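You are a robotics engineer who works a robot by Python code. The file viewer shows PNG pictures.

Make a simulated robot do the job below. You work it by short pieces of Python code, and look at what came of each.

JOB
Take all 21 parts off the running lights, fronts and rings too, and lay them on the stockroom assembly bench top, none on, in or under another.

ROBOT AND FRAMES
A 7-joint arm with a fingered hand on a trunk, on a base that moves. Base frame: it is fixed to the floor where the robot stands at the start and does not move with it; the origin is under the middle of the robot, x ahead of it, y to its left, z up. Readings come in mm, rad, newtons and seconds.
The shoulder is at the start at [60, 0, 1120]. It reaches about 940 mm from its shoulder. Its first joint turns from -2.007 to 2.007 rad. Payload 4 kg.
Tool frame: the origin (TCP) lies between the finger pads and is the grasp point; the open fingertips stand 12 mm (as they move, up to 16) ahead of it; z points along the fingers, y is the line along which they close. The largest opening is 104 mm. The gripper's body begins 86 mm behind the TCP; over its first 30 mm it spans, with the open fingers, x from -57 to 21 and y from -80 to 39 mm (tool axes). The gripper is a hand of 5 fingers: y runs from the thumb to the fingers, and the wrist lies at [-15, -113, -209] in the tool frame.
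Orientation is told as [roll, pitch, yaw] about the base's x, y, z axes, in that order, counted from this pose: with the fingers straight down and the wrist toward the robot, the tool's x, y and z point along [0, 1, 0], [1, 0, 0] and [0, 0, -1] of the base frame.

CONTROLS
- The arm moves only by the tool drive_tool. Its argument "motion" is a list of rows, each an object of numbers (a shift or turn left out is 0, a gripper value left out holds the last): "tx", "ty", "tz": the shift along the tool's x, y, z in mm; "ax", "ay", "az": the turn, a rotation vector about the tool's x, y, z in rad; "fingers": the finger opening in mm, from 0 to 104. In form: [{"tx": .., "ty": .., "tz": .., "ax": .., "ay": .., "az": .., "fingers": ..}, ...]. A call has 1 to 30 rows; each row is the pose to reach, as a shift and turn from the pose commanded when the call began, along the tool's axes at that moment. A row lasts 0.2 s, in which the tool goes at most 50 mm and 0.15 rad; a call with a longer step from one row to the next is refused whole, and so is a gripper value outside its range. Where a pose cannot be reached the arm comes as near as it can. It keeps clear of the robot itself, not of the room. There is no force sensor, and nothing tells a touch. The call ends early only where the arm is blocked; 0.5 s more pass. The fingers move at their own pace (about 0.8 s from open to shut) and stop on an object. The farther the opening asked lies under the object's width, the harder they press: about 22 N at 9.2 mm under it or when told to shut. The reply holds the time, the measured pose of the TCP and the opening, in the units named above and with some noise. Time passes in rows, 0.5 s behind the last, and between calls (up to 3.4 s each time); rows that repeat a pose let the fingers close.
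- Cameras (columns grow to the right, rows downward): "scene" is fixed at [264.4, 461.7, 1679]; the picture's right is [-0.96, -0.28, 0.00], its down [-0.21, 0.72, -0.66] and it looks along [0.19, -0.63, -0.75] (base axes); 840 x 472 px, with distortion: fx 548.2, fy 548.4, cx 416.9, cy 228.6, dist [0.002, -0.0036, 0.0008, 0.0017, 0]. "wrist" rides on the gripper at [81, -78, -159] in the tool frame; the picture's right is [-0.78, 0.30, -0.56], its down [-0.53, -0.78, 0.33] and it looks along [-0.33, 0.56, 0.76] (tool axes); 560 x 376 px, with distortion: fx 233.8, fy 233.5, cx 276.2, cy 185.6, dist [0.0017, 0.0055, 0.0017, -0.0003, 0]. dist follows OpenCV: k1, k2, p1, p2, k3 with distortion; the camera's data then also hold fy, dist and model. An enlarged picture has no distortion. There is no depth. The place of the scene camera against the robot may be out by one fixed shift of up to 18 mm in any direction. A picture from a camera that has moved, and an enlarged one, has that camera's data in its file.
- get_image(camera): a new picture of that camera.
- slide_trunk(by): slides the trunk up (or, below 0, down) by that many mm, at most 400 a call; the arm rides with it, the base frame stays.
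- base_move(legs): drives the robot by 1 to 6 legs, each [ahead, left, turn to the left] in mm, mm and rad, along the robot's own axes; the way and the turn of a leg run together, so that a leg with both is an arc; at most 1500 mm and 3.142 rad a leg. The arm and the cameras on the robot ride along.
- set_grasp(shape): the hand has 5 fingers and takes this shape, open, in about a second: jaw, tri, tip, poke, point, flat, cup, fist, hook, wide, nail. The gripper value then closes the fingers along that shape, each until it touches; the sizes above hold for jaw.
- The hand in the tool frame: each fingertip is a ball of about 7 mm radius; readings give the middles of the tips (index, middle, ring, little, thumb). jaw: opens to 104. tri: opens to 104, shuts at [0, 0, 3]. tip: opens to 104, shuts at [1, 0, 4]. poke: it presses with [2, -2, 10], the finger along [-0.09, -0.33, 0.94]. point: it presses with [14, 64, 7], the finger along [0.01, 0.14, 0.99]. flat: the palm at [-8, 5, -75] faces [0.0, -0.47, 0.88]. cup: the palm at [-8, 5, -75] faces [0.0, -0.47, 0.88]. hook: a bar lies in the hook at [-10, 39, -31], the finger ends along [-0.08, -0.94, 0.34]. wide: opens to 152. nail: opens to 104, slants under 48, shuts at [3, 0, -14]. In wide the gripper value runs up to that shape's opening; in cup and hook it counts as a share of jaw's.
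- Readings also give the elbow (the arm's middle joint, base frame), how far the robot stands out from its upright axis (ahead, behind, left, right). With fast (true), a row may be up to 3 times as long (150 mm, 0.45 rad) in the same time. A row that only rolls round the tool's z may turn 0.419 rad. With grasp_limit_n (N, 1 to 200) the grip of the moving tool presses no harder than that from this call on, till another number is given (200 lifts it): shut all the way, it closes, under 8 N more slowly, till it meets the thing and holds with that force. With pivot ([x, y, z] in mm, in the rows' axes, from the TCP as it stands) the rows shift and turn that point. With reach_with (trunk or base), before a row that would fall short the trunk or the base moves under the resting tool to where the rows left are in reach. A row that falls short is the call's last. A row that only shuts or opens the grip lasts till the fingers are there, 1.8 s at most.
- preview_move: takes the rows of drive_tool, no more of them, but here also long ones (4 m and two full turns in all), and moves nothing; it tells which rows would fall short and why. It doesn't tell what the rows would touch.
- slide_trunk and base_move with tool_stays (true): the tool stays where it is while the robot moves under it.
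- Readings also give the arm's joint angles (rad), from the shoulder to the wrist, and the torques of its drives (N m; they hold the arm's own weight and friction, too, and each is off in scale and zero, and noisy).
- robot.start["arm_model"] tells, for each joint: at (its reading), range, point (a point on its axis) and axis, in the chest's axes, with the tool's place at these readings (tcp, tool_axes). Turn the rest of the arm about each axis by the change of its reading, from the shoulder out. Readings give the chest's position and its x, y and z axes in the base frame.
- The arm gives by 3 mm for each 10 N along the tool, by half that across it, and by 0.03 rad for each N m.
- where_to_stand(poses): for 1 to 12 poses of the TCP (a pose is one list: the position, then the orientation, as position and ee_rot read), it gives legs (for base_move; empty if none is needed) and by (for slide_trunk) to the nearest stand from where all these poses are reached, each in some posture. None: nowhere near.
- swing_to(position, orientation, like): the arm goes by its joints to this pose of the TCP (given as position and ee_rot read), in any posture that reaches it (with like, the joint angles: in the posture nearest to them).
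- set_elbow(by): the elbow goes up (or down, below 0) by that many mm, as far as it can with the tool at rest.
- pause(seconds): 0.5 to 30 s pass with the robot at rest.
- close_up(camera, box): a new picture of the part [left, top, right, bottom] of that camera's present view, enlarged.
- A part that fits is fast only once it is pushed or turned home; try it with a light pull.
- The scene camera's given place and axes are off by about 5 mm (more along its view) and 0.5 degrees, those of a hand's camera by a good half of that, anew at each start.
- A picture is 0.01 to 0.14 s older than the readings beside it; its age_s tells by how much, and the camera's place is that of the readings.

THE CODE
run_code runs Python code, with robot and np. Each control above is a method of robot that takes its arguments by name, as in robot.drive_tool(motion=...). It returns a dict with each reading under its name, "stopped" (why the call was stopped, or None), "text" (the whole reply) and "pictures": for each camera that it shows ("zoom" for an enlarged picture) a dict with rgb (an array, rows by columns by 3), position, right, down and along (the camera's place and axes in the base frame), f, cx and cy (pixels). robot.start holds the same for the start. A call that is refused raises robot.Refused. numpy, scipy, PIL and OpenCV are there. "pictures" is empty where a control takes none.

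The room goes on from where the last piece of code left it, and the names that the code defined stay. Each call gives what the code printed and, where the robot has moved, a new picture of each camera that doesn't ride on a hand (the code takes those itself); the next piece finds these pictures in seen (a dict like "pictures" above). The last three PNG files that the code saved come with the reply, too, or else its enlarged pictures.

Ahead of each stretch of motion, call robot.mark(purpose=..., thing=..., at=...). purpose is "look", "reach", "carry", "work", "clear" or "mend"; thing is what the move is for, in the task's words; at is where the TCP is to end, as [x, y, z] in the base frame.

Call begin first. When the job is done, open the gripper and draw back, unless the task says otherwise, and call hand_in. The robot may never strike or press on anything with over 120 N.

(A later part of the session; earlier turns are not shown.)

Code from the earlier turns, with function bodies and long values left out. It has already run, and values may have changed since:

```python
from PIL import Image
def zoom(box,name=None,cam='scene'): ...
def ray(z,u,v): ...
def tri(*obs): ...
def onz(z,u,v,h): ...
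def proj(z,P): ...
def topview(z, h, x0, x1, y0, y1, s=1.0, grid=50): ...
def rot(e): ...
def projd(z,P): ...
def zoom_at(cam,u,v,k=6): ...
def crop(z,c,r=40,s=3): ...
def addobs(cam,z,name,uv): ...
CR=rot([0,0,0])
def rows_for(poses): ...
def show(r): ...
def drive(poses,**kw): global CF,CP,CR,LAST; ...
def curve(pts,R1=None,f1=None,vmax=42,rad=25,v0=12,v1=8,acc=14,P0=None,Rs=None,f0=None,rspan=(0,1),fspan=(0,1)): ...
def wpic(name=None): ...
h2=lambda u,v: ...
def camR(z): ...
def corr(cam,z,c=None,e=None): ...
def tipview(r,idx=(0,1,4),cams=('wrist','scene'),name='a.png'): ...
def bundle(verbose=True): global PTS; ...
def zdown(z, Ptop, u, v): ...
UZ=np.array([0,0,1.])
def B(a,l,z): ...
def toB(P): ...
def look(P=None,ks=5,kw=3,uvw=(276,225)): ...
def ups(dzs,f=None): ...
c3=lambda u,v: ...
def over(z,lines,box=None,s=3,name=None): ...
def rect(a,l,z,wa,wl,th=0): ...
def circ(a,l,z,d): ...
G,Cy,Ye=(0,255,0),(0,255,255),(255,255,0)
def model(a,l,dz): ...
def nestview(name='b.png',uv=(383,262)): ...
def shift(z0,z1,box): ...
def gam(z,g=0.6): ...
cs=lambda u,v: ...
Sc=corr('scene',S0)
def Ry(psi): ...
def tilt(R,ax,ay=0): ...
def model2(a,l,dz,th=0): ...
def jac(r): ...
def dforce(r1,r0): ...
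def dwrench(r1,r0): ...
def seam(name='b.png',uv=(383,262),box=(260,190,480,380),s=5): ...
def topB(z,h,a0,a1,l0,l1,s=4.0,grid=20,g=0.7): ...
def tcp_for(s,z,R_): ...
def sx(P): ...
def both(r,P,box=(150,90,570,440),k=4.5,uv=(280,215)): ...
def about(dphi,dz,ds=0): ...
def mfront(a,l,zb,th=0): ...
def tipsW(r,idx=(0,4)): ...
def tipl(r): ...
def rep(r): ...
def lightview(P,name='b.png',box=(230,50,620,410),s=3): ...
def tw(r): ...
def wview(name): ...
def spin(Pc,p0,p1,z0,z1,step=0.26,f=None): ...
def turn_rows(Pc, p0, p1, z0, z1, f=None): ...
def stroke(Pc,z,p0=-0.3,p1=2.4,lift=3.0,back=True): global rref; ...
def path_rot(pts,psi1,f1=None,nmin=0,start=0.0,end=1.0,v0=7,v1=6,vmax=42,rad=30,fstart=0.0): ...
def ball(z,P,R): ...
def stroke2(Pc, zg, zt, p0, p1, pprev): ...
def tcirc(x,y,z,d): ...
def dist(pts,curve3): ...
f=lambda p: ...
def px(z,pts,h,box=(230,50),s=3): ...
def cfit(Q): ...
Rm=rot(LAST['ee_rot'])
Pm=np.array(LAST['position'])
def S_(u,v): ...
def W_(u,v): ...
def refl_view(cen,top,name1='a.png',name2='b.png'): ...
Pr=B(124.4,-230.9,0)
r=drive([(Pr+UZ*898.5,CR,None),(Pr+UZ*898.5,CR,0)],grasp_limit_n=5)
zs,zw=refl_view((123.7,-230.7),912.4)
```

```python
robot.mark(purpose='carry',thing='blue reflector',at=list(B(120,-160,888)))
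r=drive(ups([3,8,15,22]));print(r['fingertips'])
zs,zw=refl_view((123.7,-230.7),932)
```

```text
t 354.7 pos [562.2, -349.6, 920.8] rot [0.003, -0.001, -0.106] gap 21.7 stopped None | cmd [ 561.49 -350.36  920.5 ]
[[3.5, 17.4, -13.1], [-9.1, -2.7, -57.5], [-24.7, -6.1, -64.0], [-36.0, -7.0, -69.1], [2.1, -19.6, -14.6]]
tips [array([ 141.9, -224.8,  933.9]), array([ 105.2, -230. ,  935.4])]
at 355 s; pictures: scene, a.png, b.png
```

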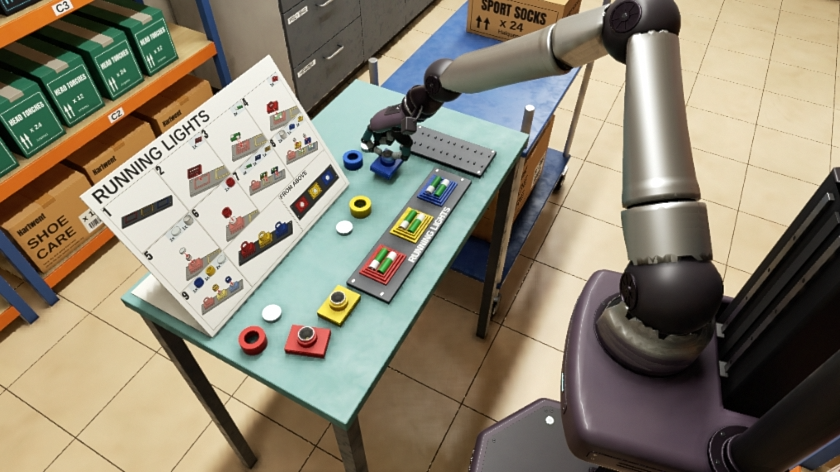

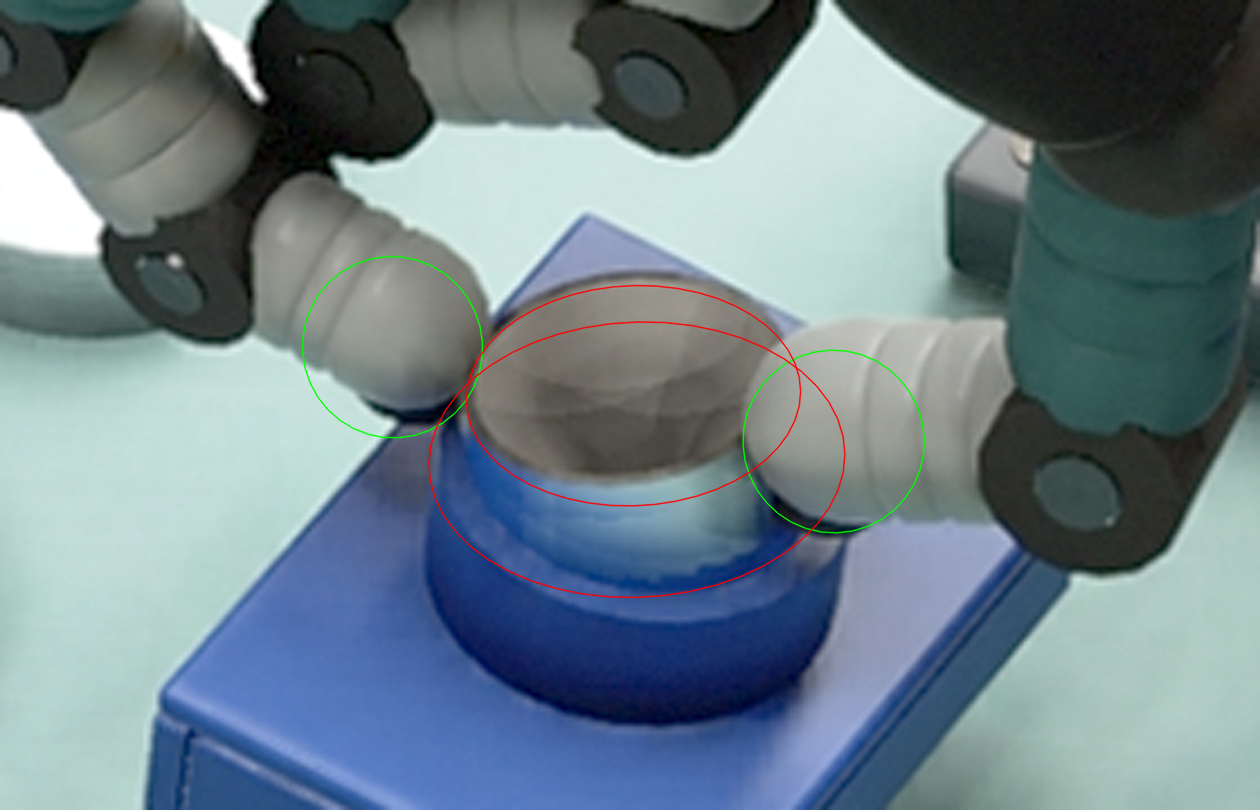

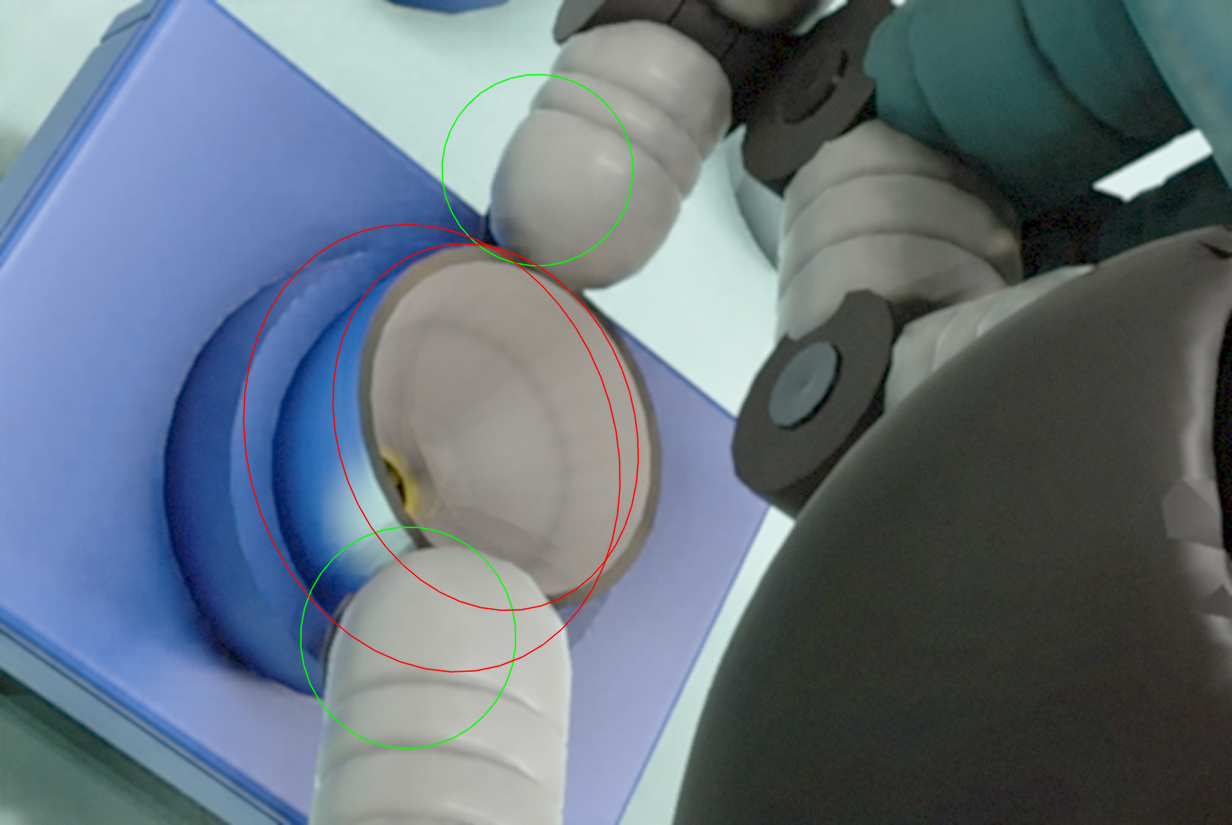

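```python
zs=corr('scene',zoom_at('scene',*projd(Sc,B(124,-230,920)),6))
over(gam(zs),[],(270,90,570,380),4,'a.png')
zw=corr('wrist',zoom_at('wrist',270,222,3));over(gam(zw,0.5),[],None,2.2,'b.png')
```

```text
at 355 s; pictures: a.png, b.png
```

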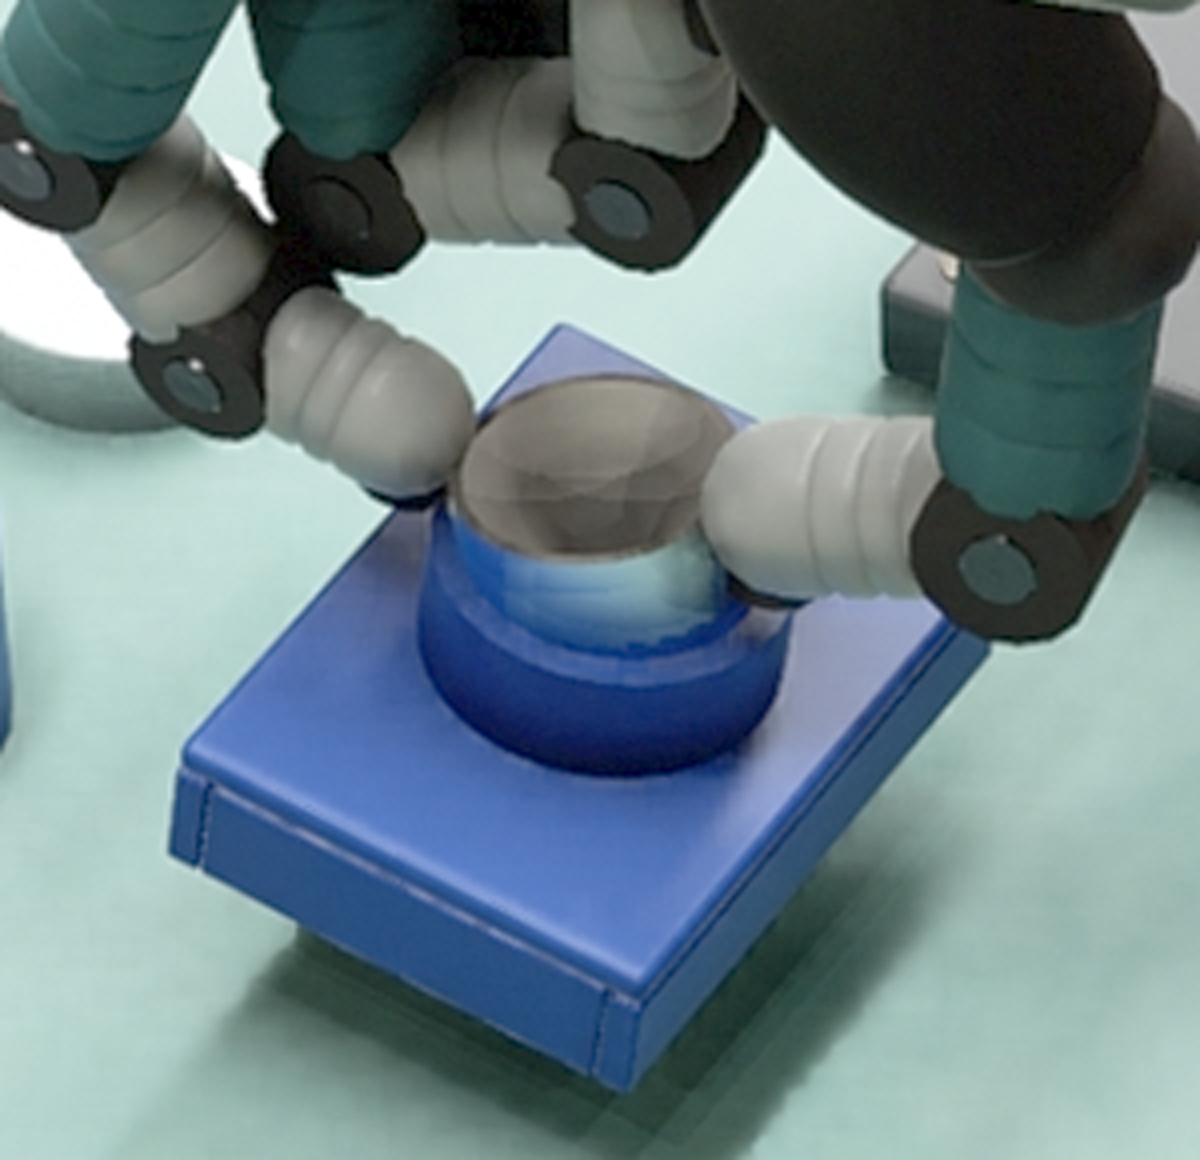

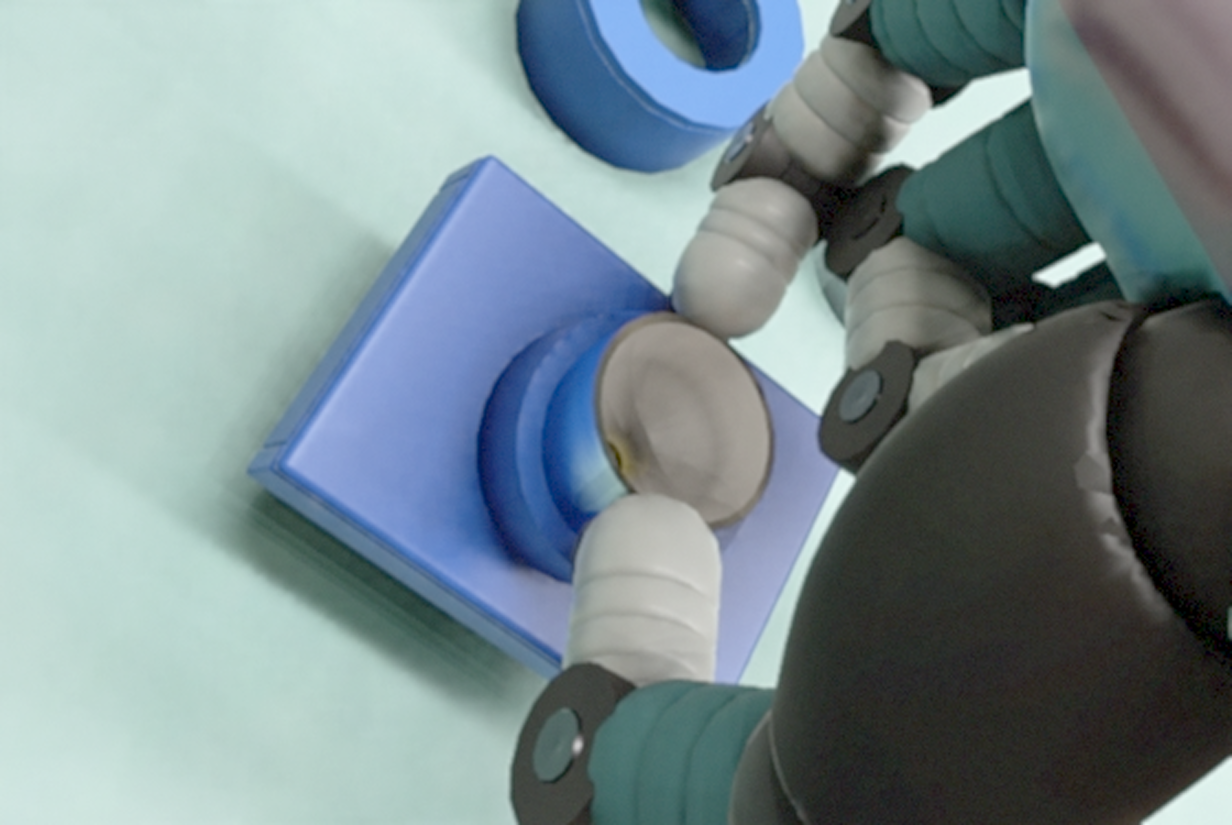

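```python
robot.mark(purpose='mend',thing='blue reflector',at=list(Pr+UZ*902))
r=drive([(Pr+UZ*z,CR,None) for z in (915,908,903,900,899)]+[(Pr+UZ*899,CR,35)])
Rn=tilt(Ry(0.1),-0.05)
print((Rn@np.array([0,16,0]))[2])
zs,zw=refl_view((123.7,-230.7),912.4)
```

```text
t 357.1 pos [561.1, -350.4, 899.3] rot [0.003, -0.003, -0.106] gap 35.3 stopped None | cmd [ 561.49 -350.36  899.  ]
0.7996667083308533
tips [array([ 149.1, -226.3,  913.1]), array([  99.2, -231.7,  913.5])]
at 357 s; pictures: scene, a.png, b.png
```

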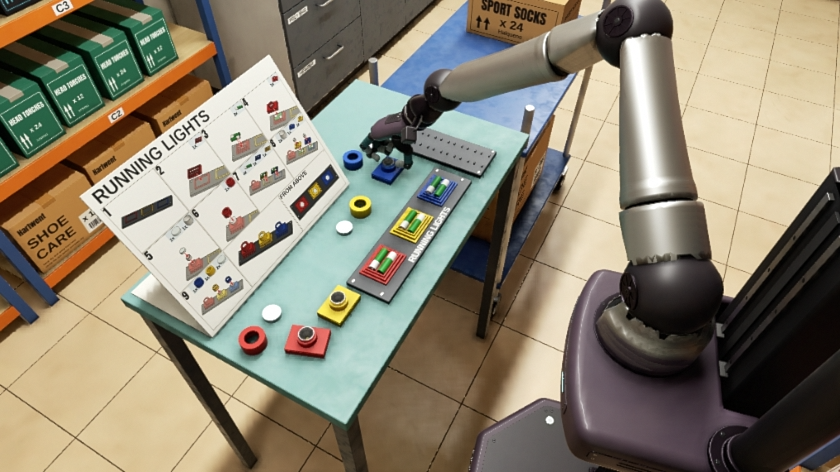

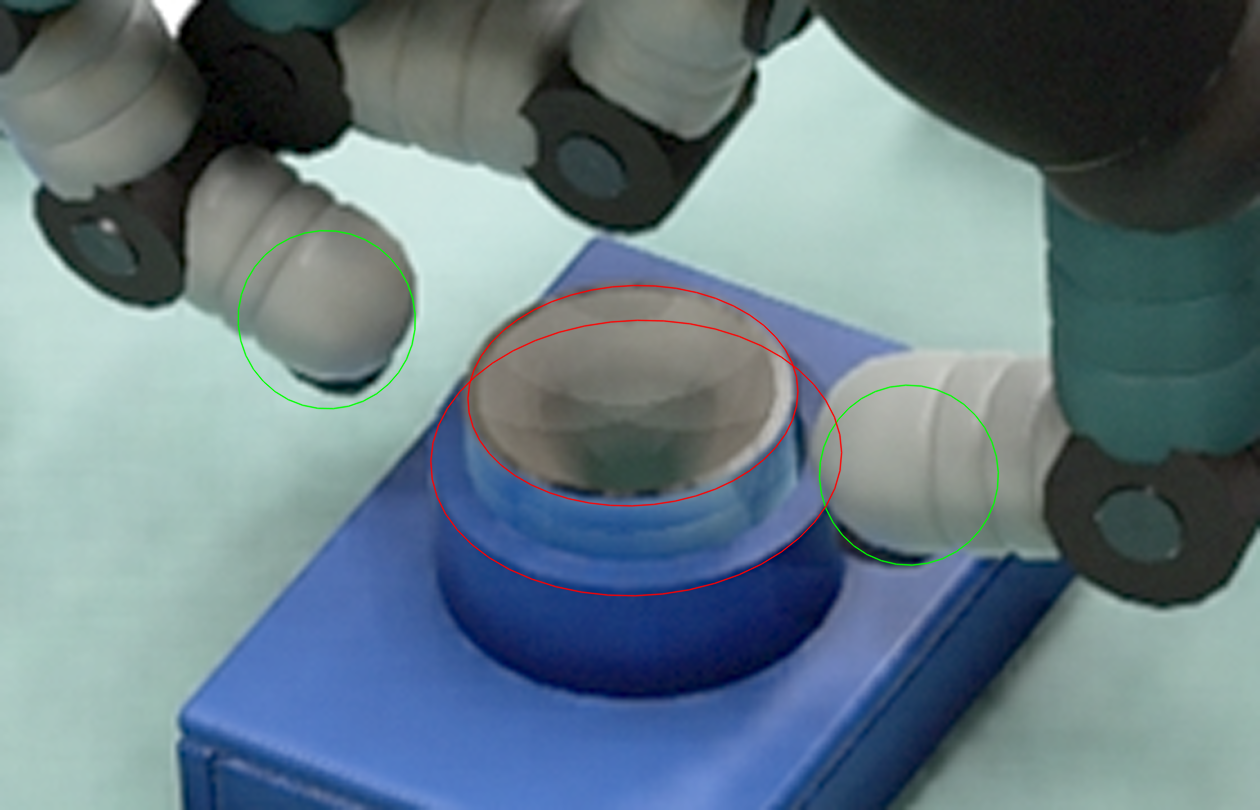

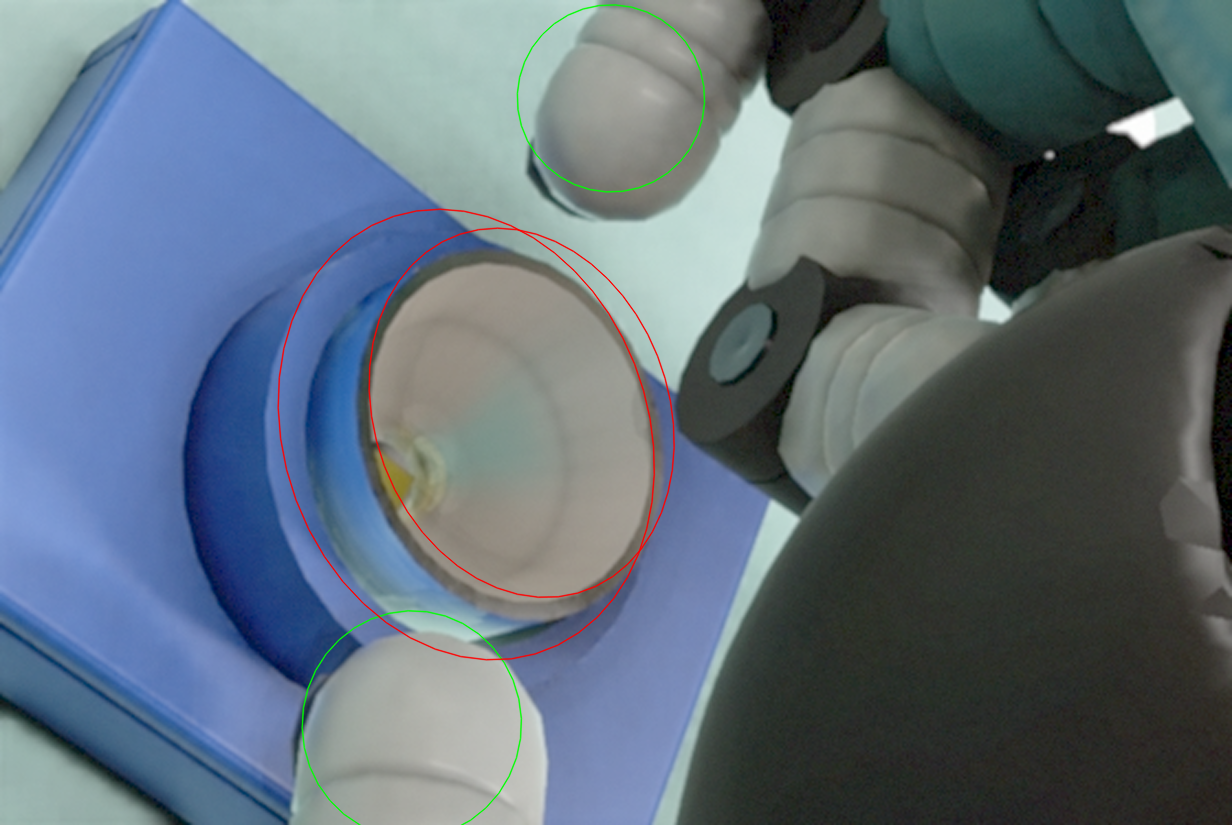

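```python
r=drive([(Pr+UZ*902.3,Rn,None),(Pr+UZ*902.3,Rn,None),(Pr+UZ*902.3,Rn,0)][::2],grasp_limit_n=5);print(r['fingertips'])
zs,zw=refl_view((123.7,-230.7),912.4)
```

```text
t 358.9 pos [560.7, -349.4, 904.1] rot [0.004, -0.051, -0.104] gap 18.6 stopped None | cmd [ 561.49 -350.36  902.3 ]
[[3.0, 15.8, -13.2], [-8.9, -2.9, -54.3], [-24.5, -7.1, -61.1], [-35.9, -6.7, -66.9], [2.0, -19.2, -14.0]]
tips [array([ 138.1, -225.6,  918.1]), array([ 103.4, -230.3,  917.1])]
at 359 s; pictures: scene, a.png, b.png
```

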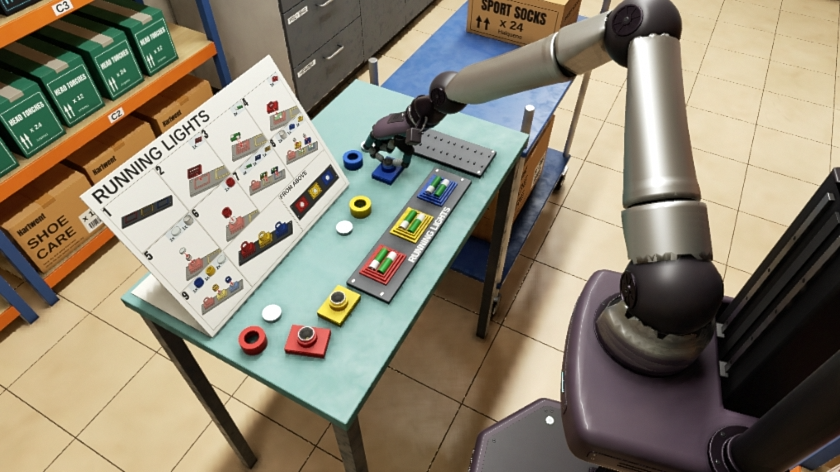

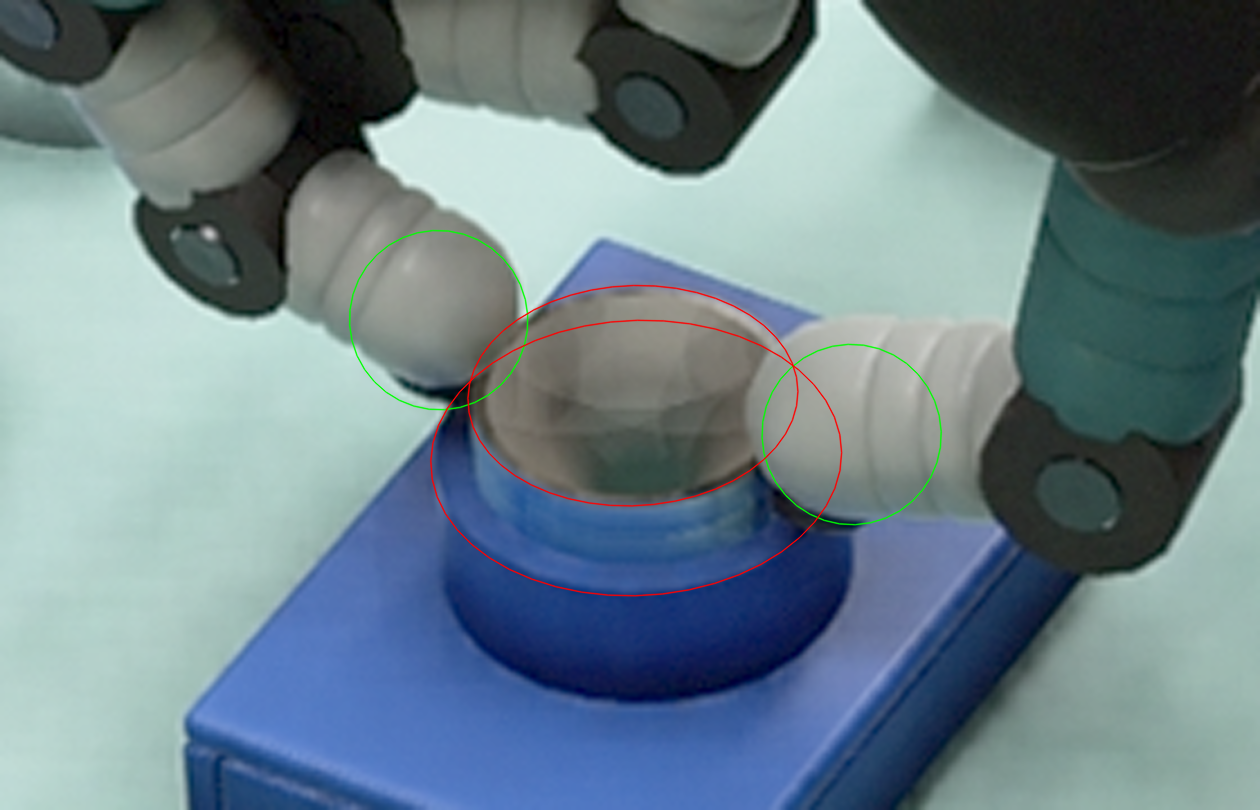

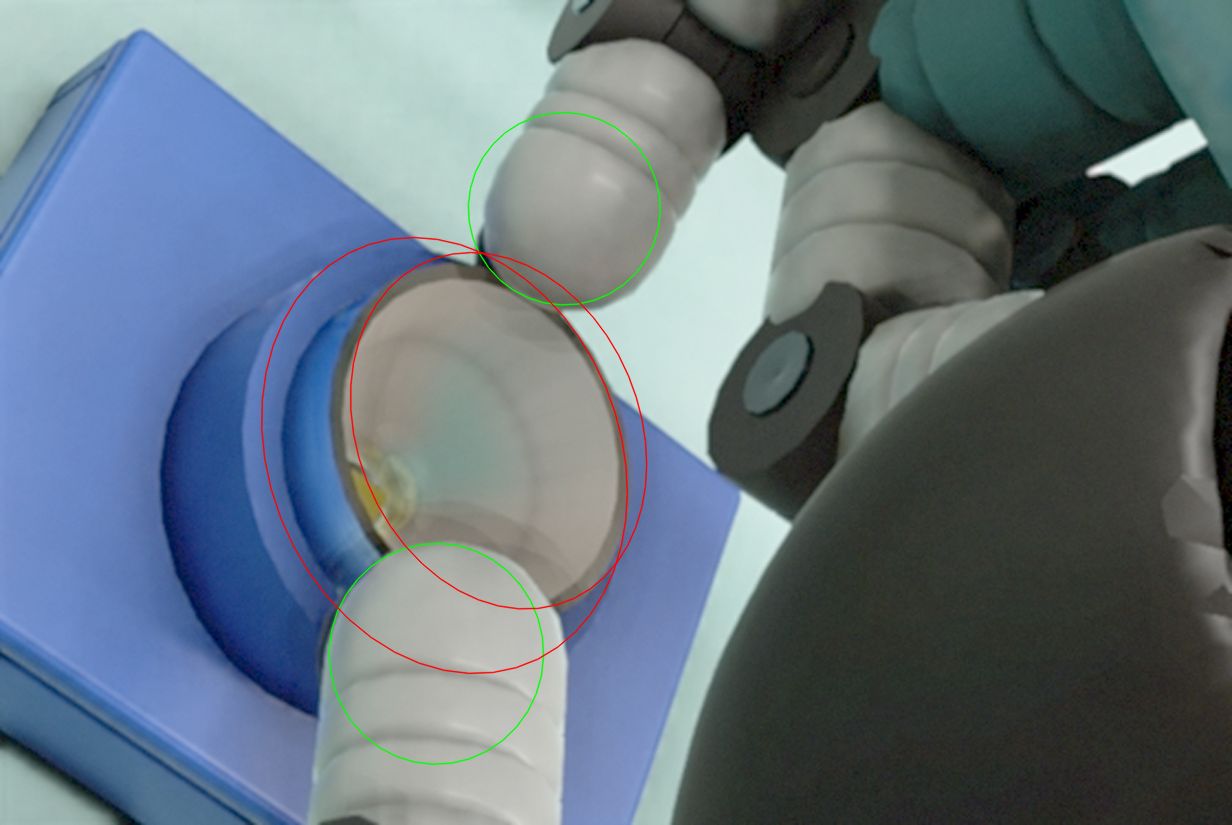

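```python
robot.mark(purpose='carry',thing='blue reflector',at=list(B(120,-160,891)))
r=drive(ups([3,7,12,17,21]));print(r['fingertips'])
zs=corr('scene',zoom_at('scene',*projd(Sc,B(124,-230,920)),6))
over(gam(zs),[],(270,90,570,380),4,'a.png')
zw=corr('wrist',zoom_at('wrist',280,222,4));over(gam(zw,0.5),[],None,2.2,'b.png')
```

```text
t 360.4 pos [561.9, -350.0, 923.0] rot [0.004, -0.051, -0.104] gap 18.5 stopped None | cmd [ 561.49 -350.36  923.3 ]
[[3.0, 15.8, -13.2], [-9.6, -3.1, -57.0], [-25.1, -6.0, -62.5], [-36.0, -7.5, -69.2], [2.0, -19.2, -14.0]]
at 360 s; pictures: scene, a.png, b.png
```

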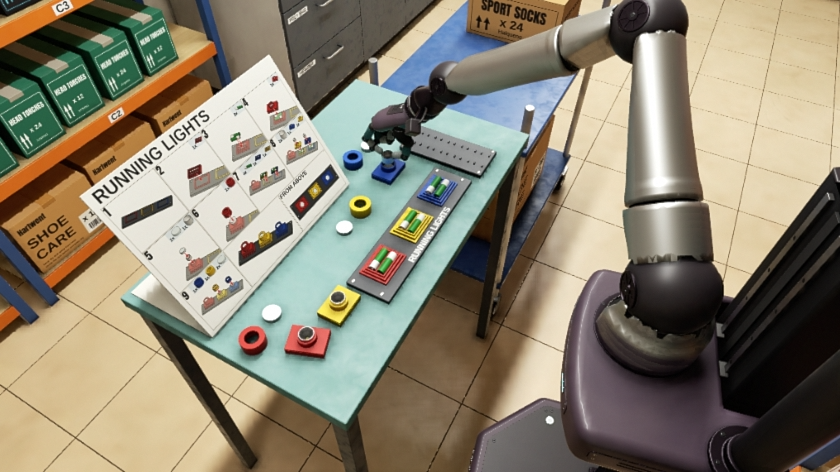

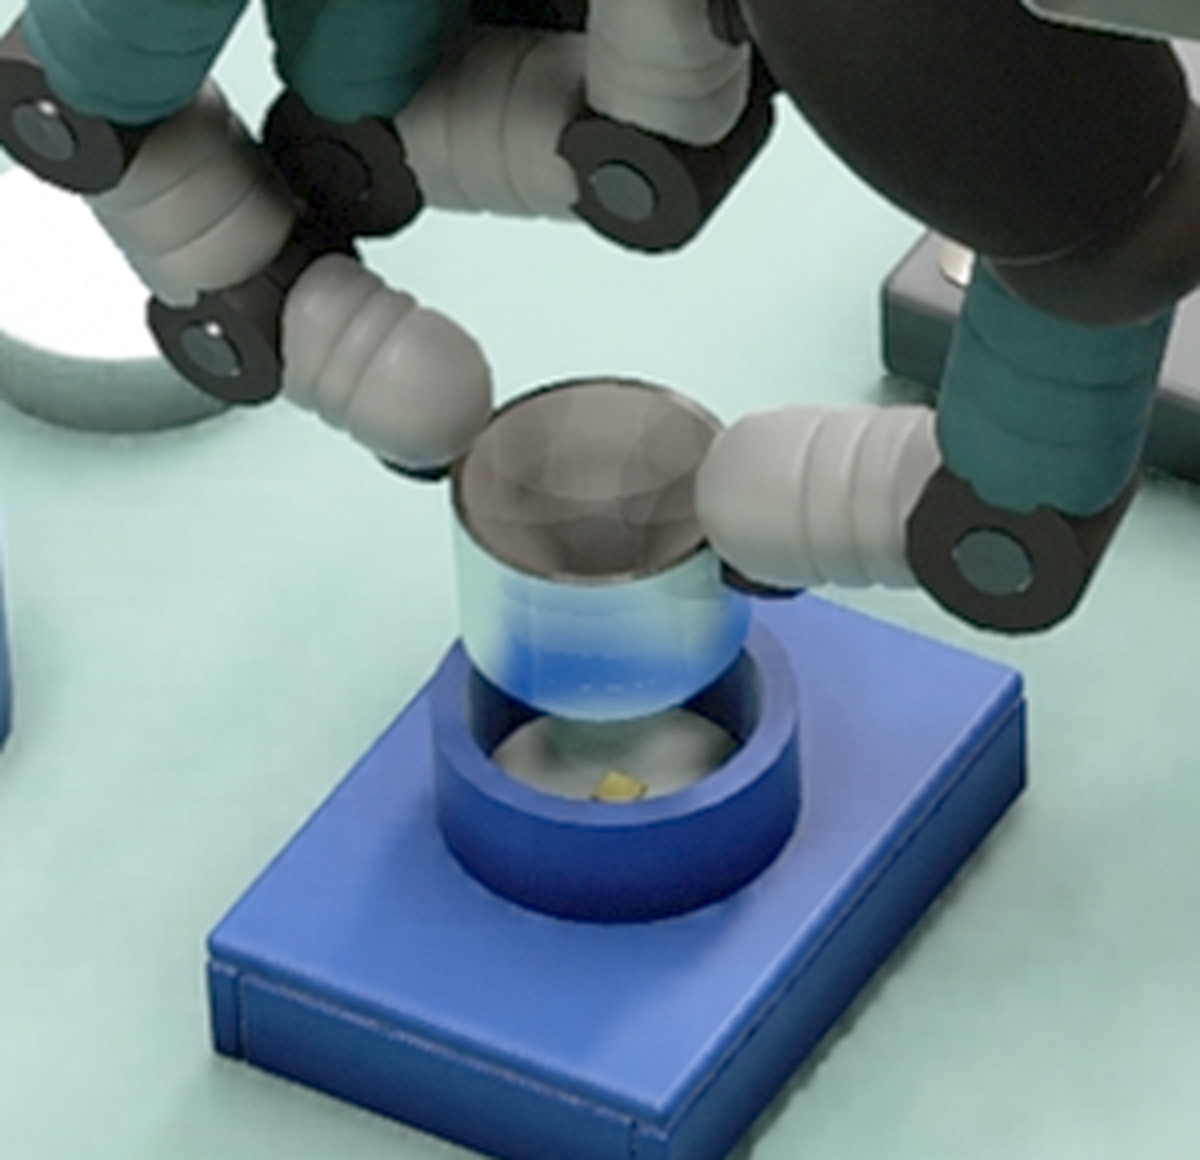

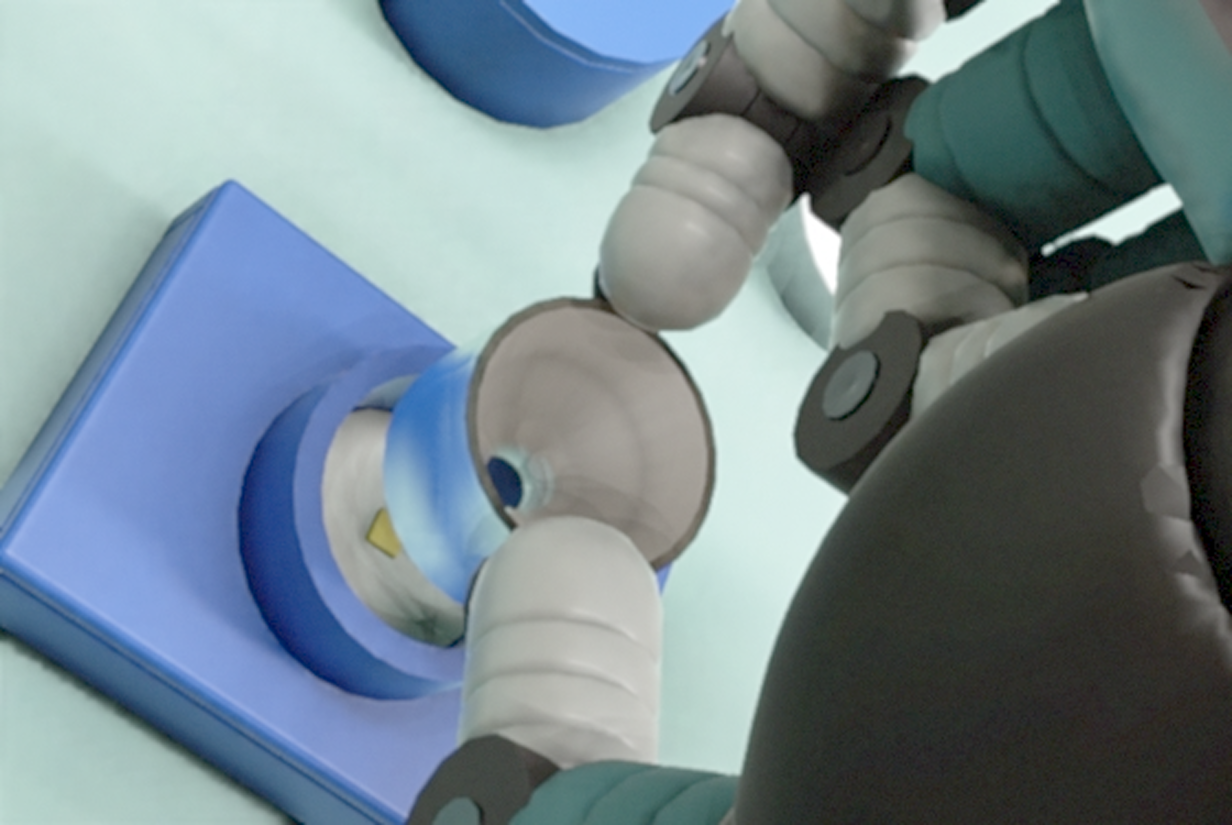

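```python
Pt=B(112,-163,0)
r=drive(curve([B(121,-212,926),Pt+UZ*922,Pt+UZ*888.8],rad=22,v0=7,v1=3,vmax=25));print(r['fingertips'])
zs=corr('scene',zoom_at('scene',*projd(Sc,Pt+UZ*895),6))
over(gam(zs),[(circ(111,-162,881.5,26),G),(circ(111,-162,898.1,26),G)],(270,90,570,380),4,'a.png')
zw=corr('wrist',zoom_at('wrist',280,222,4));over(gam(zw,0.5),[],None,2.2,'b.png')
```

```text
t 362.2 pos [564.2, -281.3, 889.9] rot [0.004, -0.051, -0.104] gap 18.5 stopped None | cmd [ 563.42 -281.36  888.8 ]
[[3.0, 15.8, -13.2], [-9.6, -3.1, -57.0], [-25.1, -6.0, -62.5], [-36.0, -7.5, -69.2], [2.0, -19.2, -14.0]]
at 362 s; pictures: scene, a.png, b.png
```

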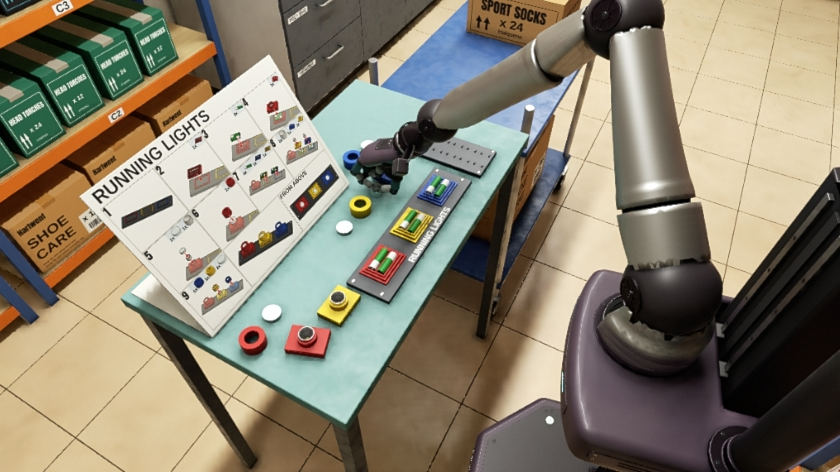

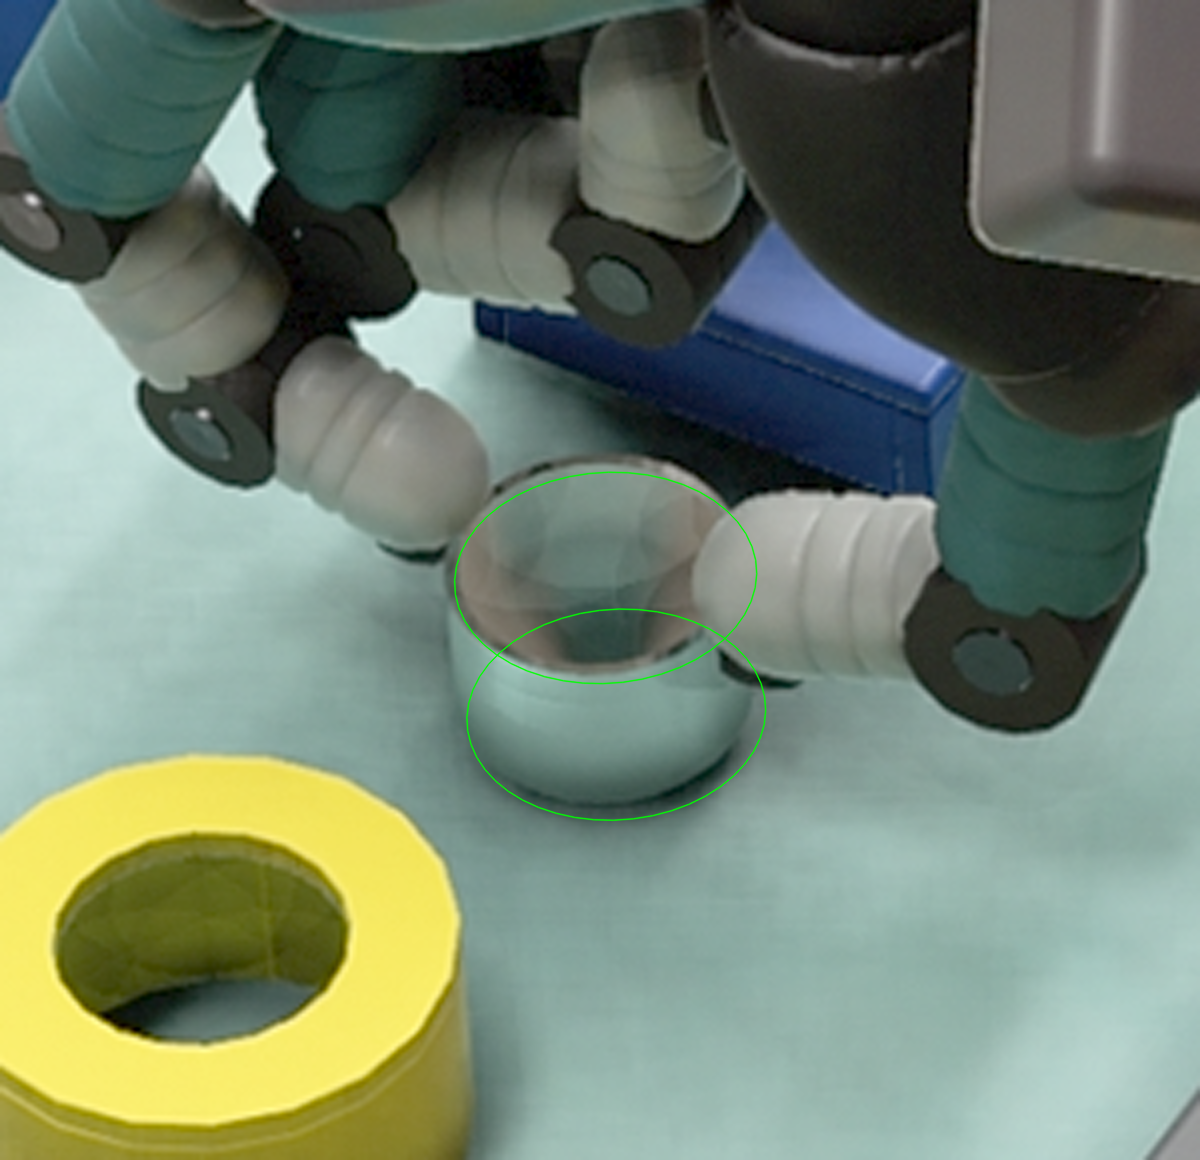

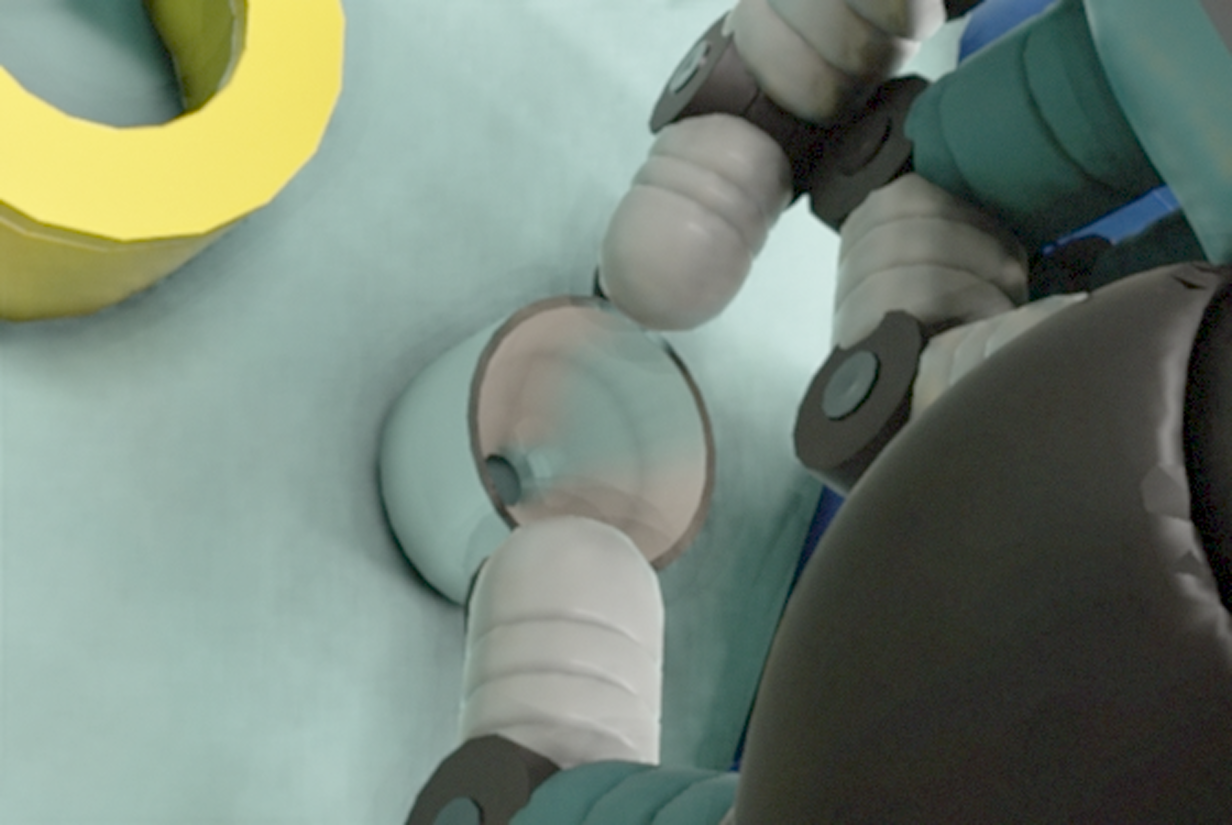

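```python
zy=corr('scene',zoom_at('scene',*projd(Sc,B(25,112,905)),6))
zr=corr('scene',zoom_at('scene',*projd(Sc,B(31,193,905)),6))
def rl(a,l): return [(circ(a,l,912.4,26),(255,0,0)),(circ(a,l,905.9,32.5),(255,0,0)),(circ(a,l,893.8,32.5),G)]
a=np.hstack([over(gam(zy),rl(24.5,111),(345,160,495,320),4.5),over(gam(zr),[(p,(0,0,255)) for p,c in rl(30.9,192.8)],(345,160,495,320),4.5)]);Image.fromarray(a).save('a.png')
zc=corr('scene',zoom_at('scene',*projd(Sc,B(0.7,0,903)),6))
over(gam(zc),[],(260,90,580,380),4,'b.png')
zc2=corr('scene',zoom_at('scene',*projd(Sc,B(0.7,-110,903)),6))
over(gam(zc2),[],(260,90,580,380),4,'c.png')
```

```text
at 362 s; pictures: a.png, b.png, c.png
```

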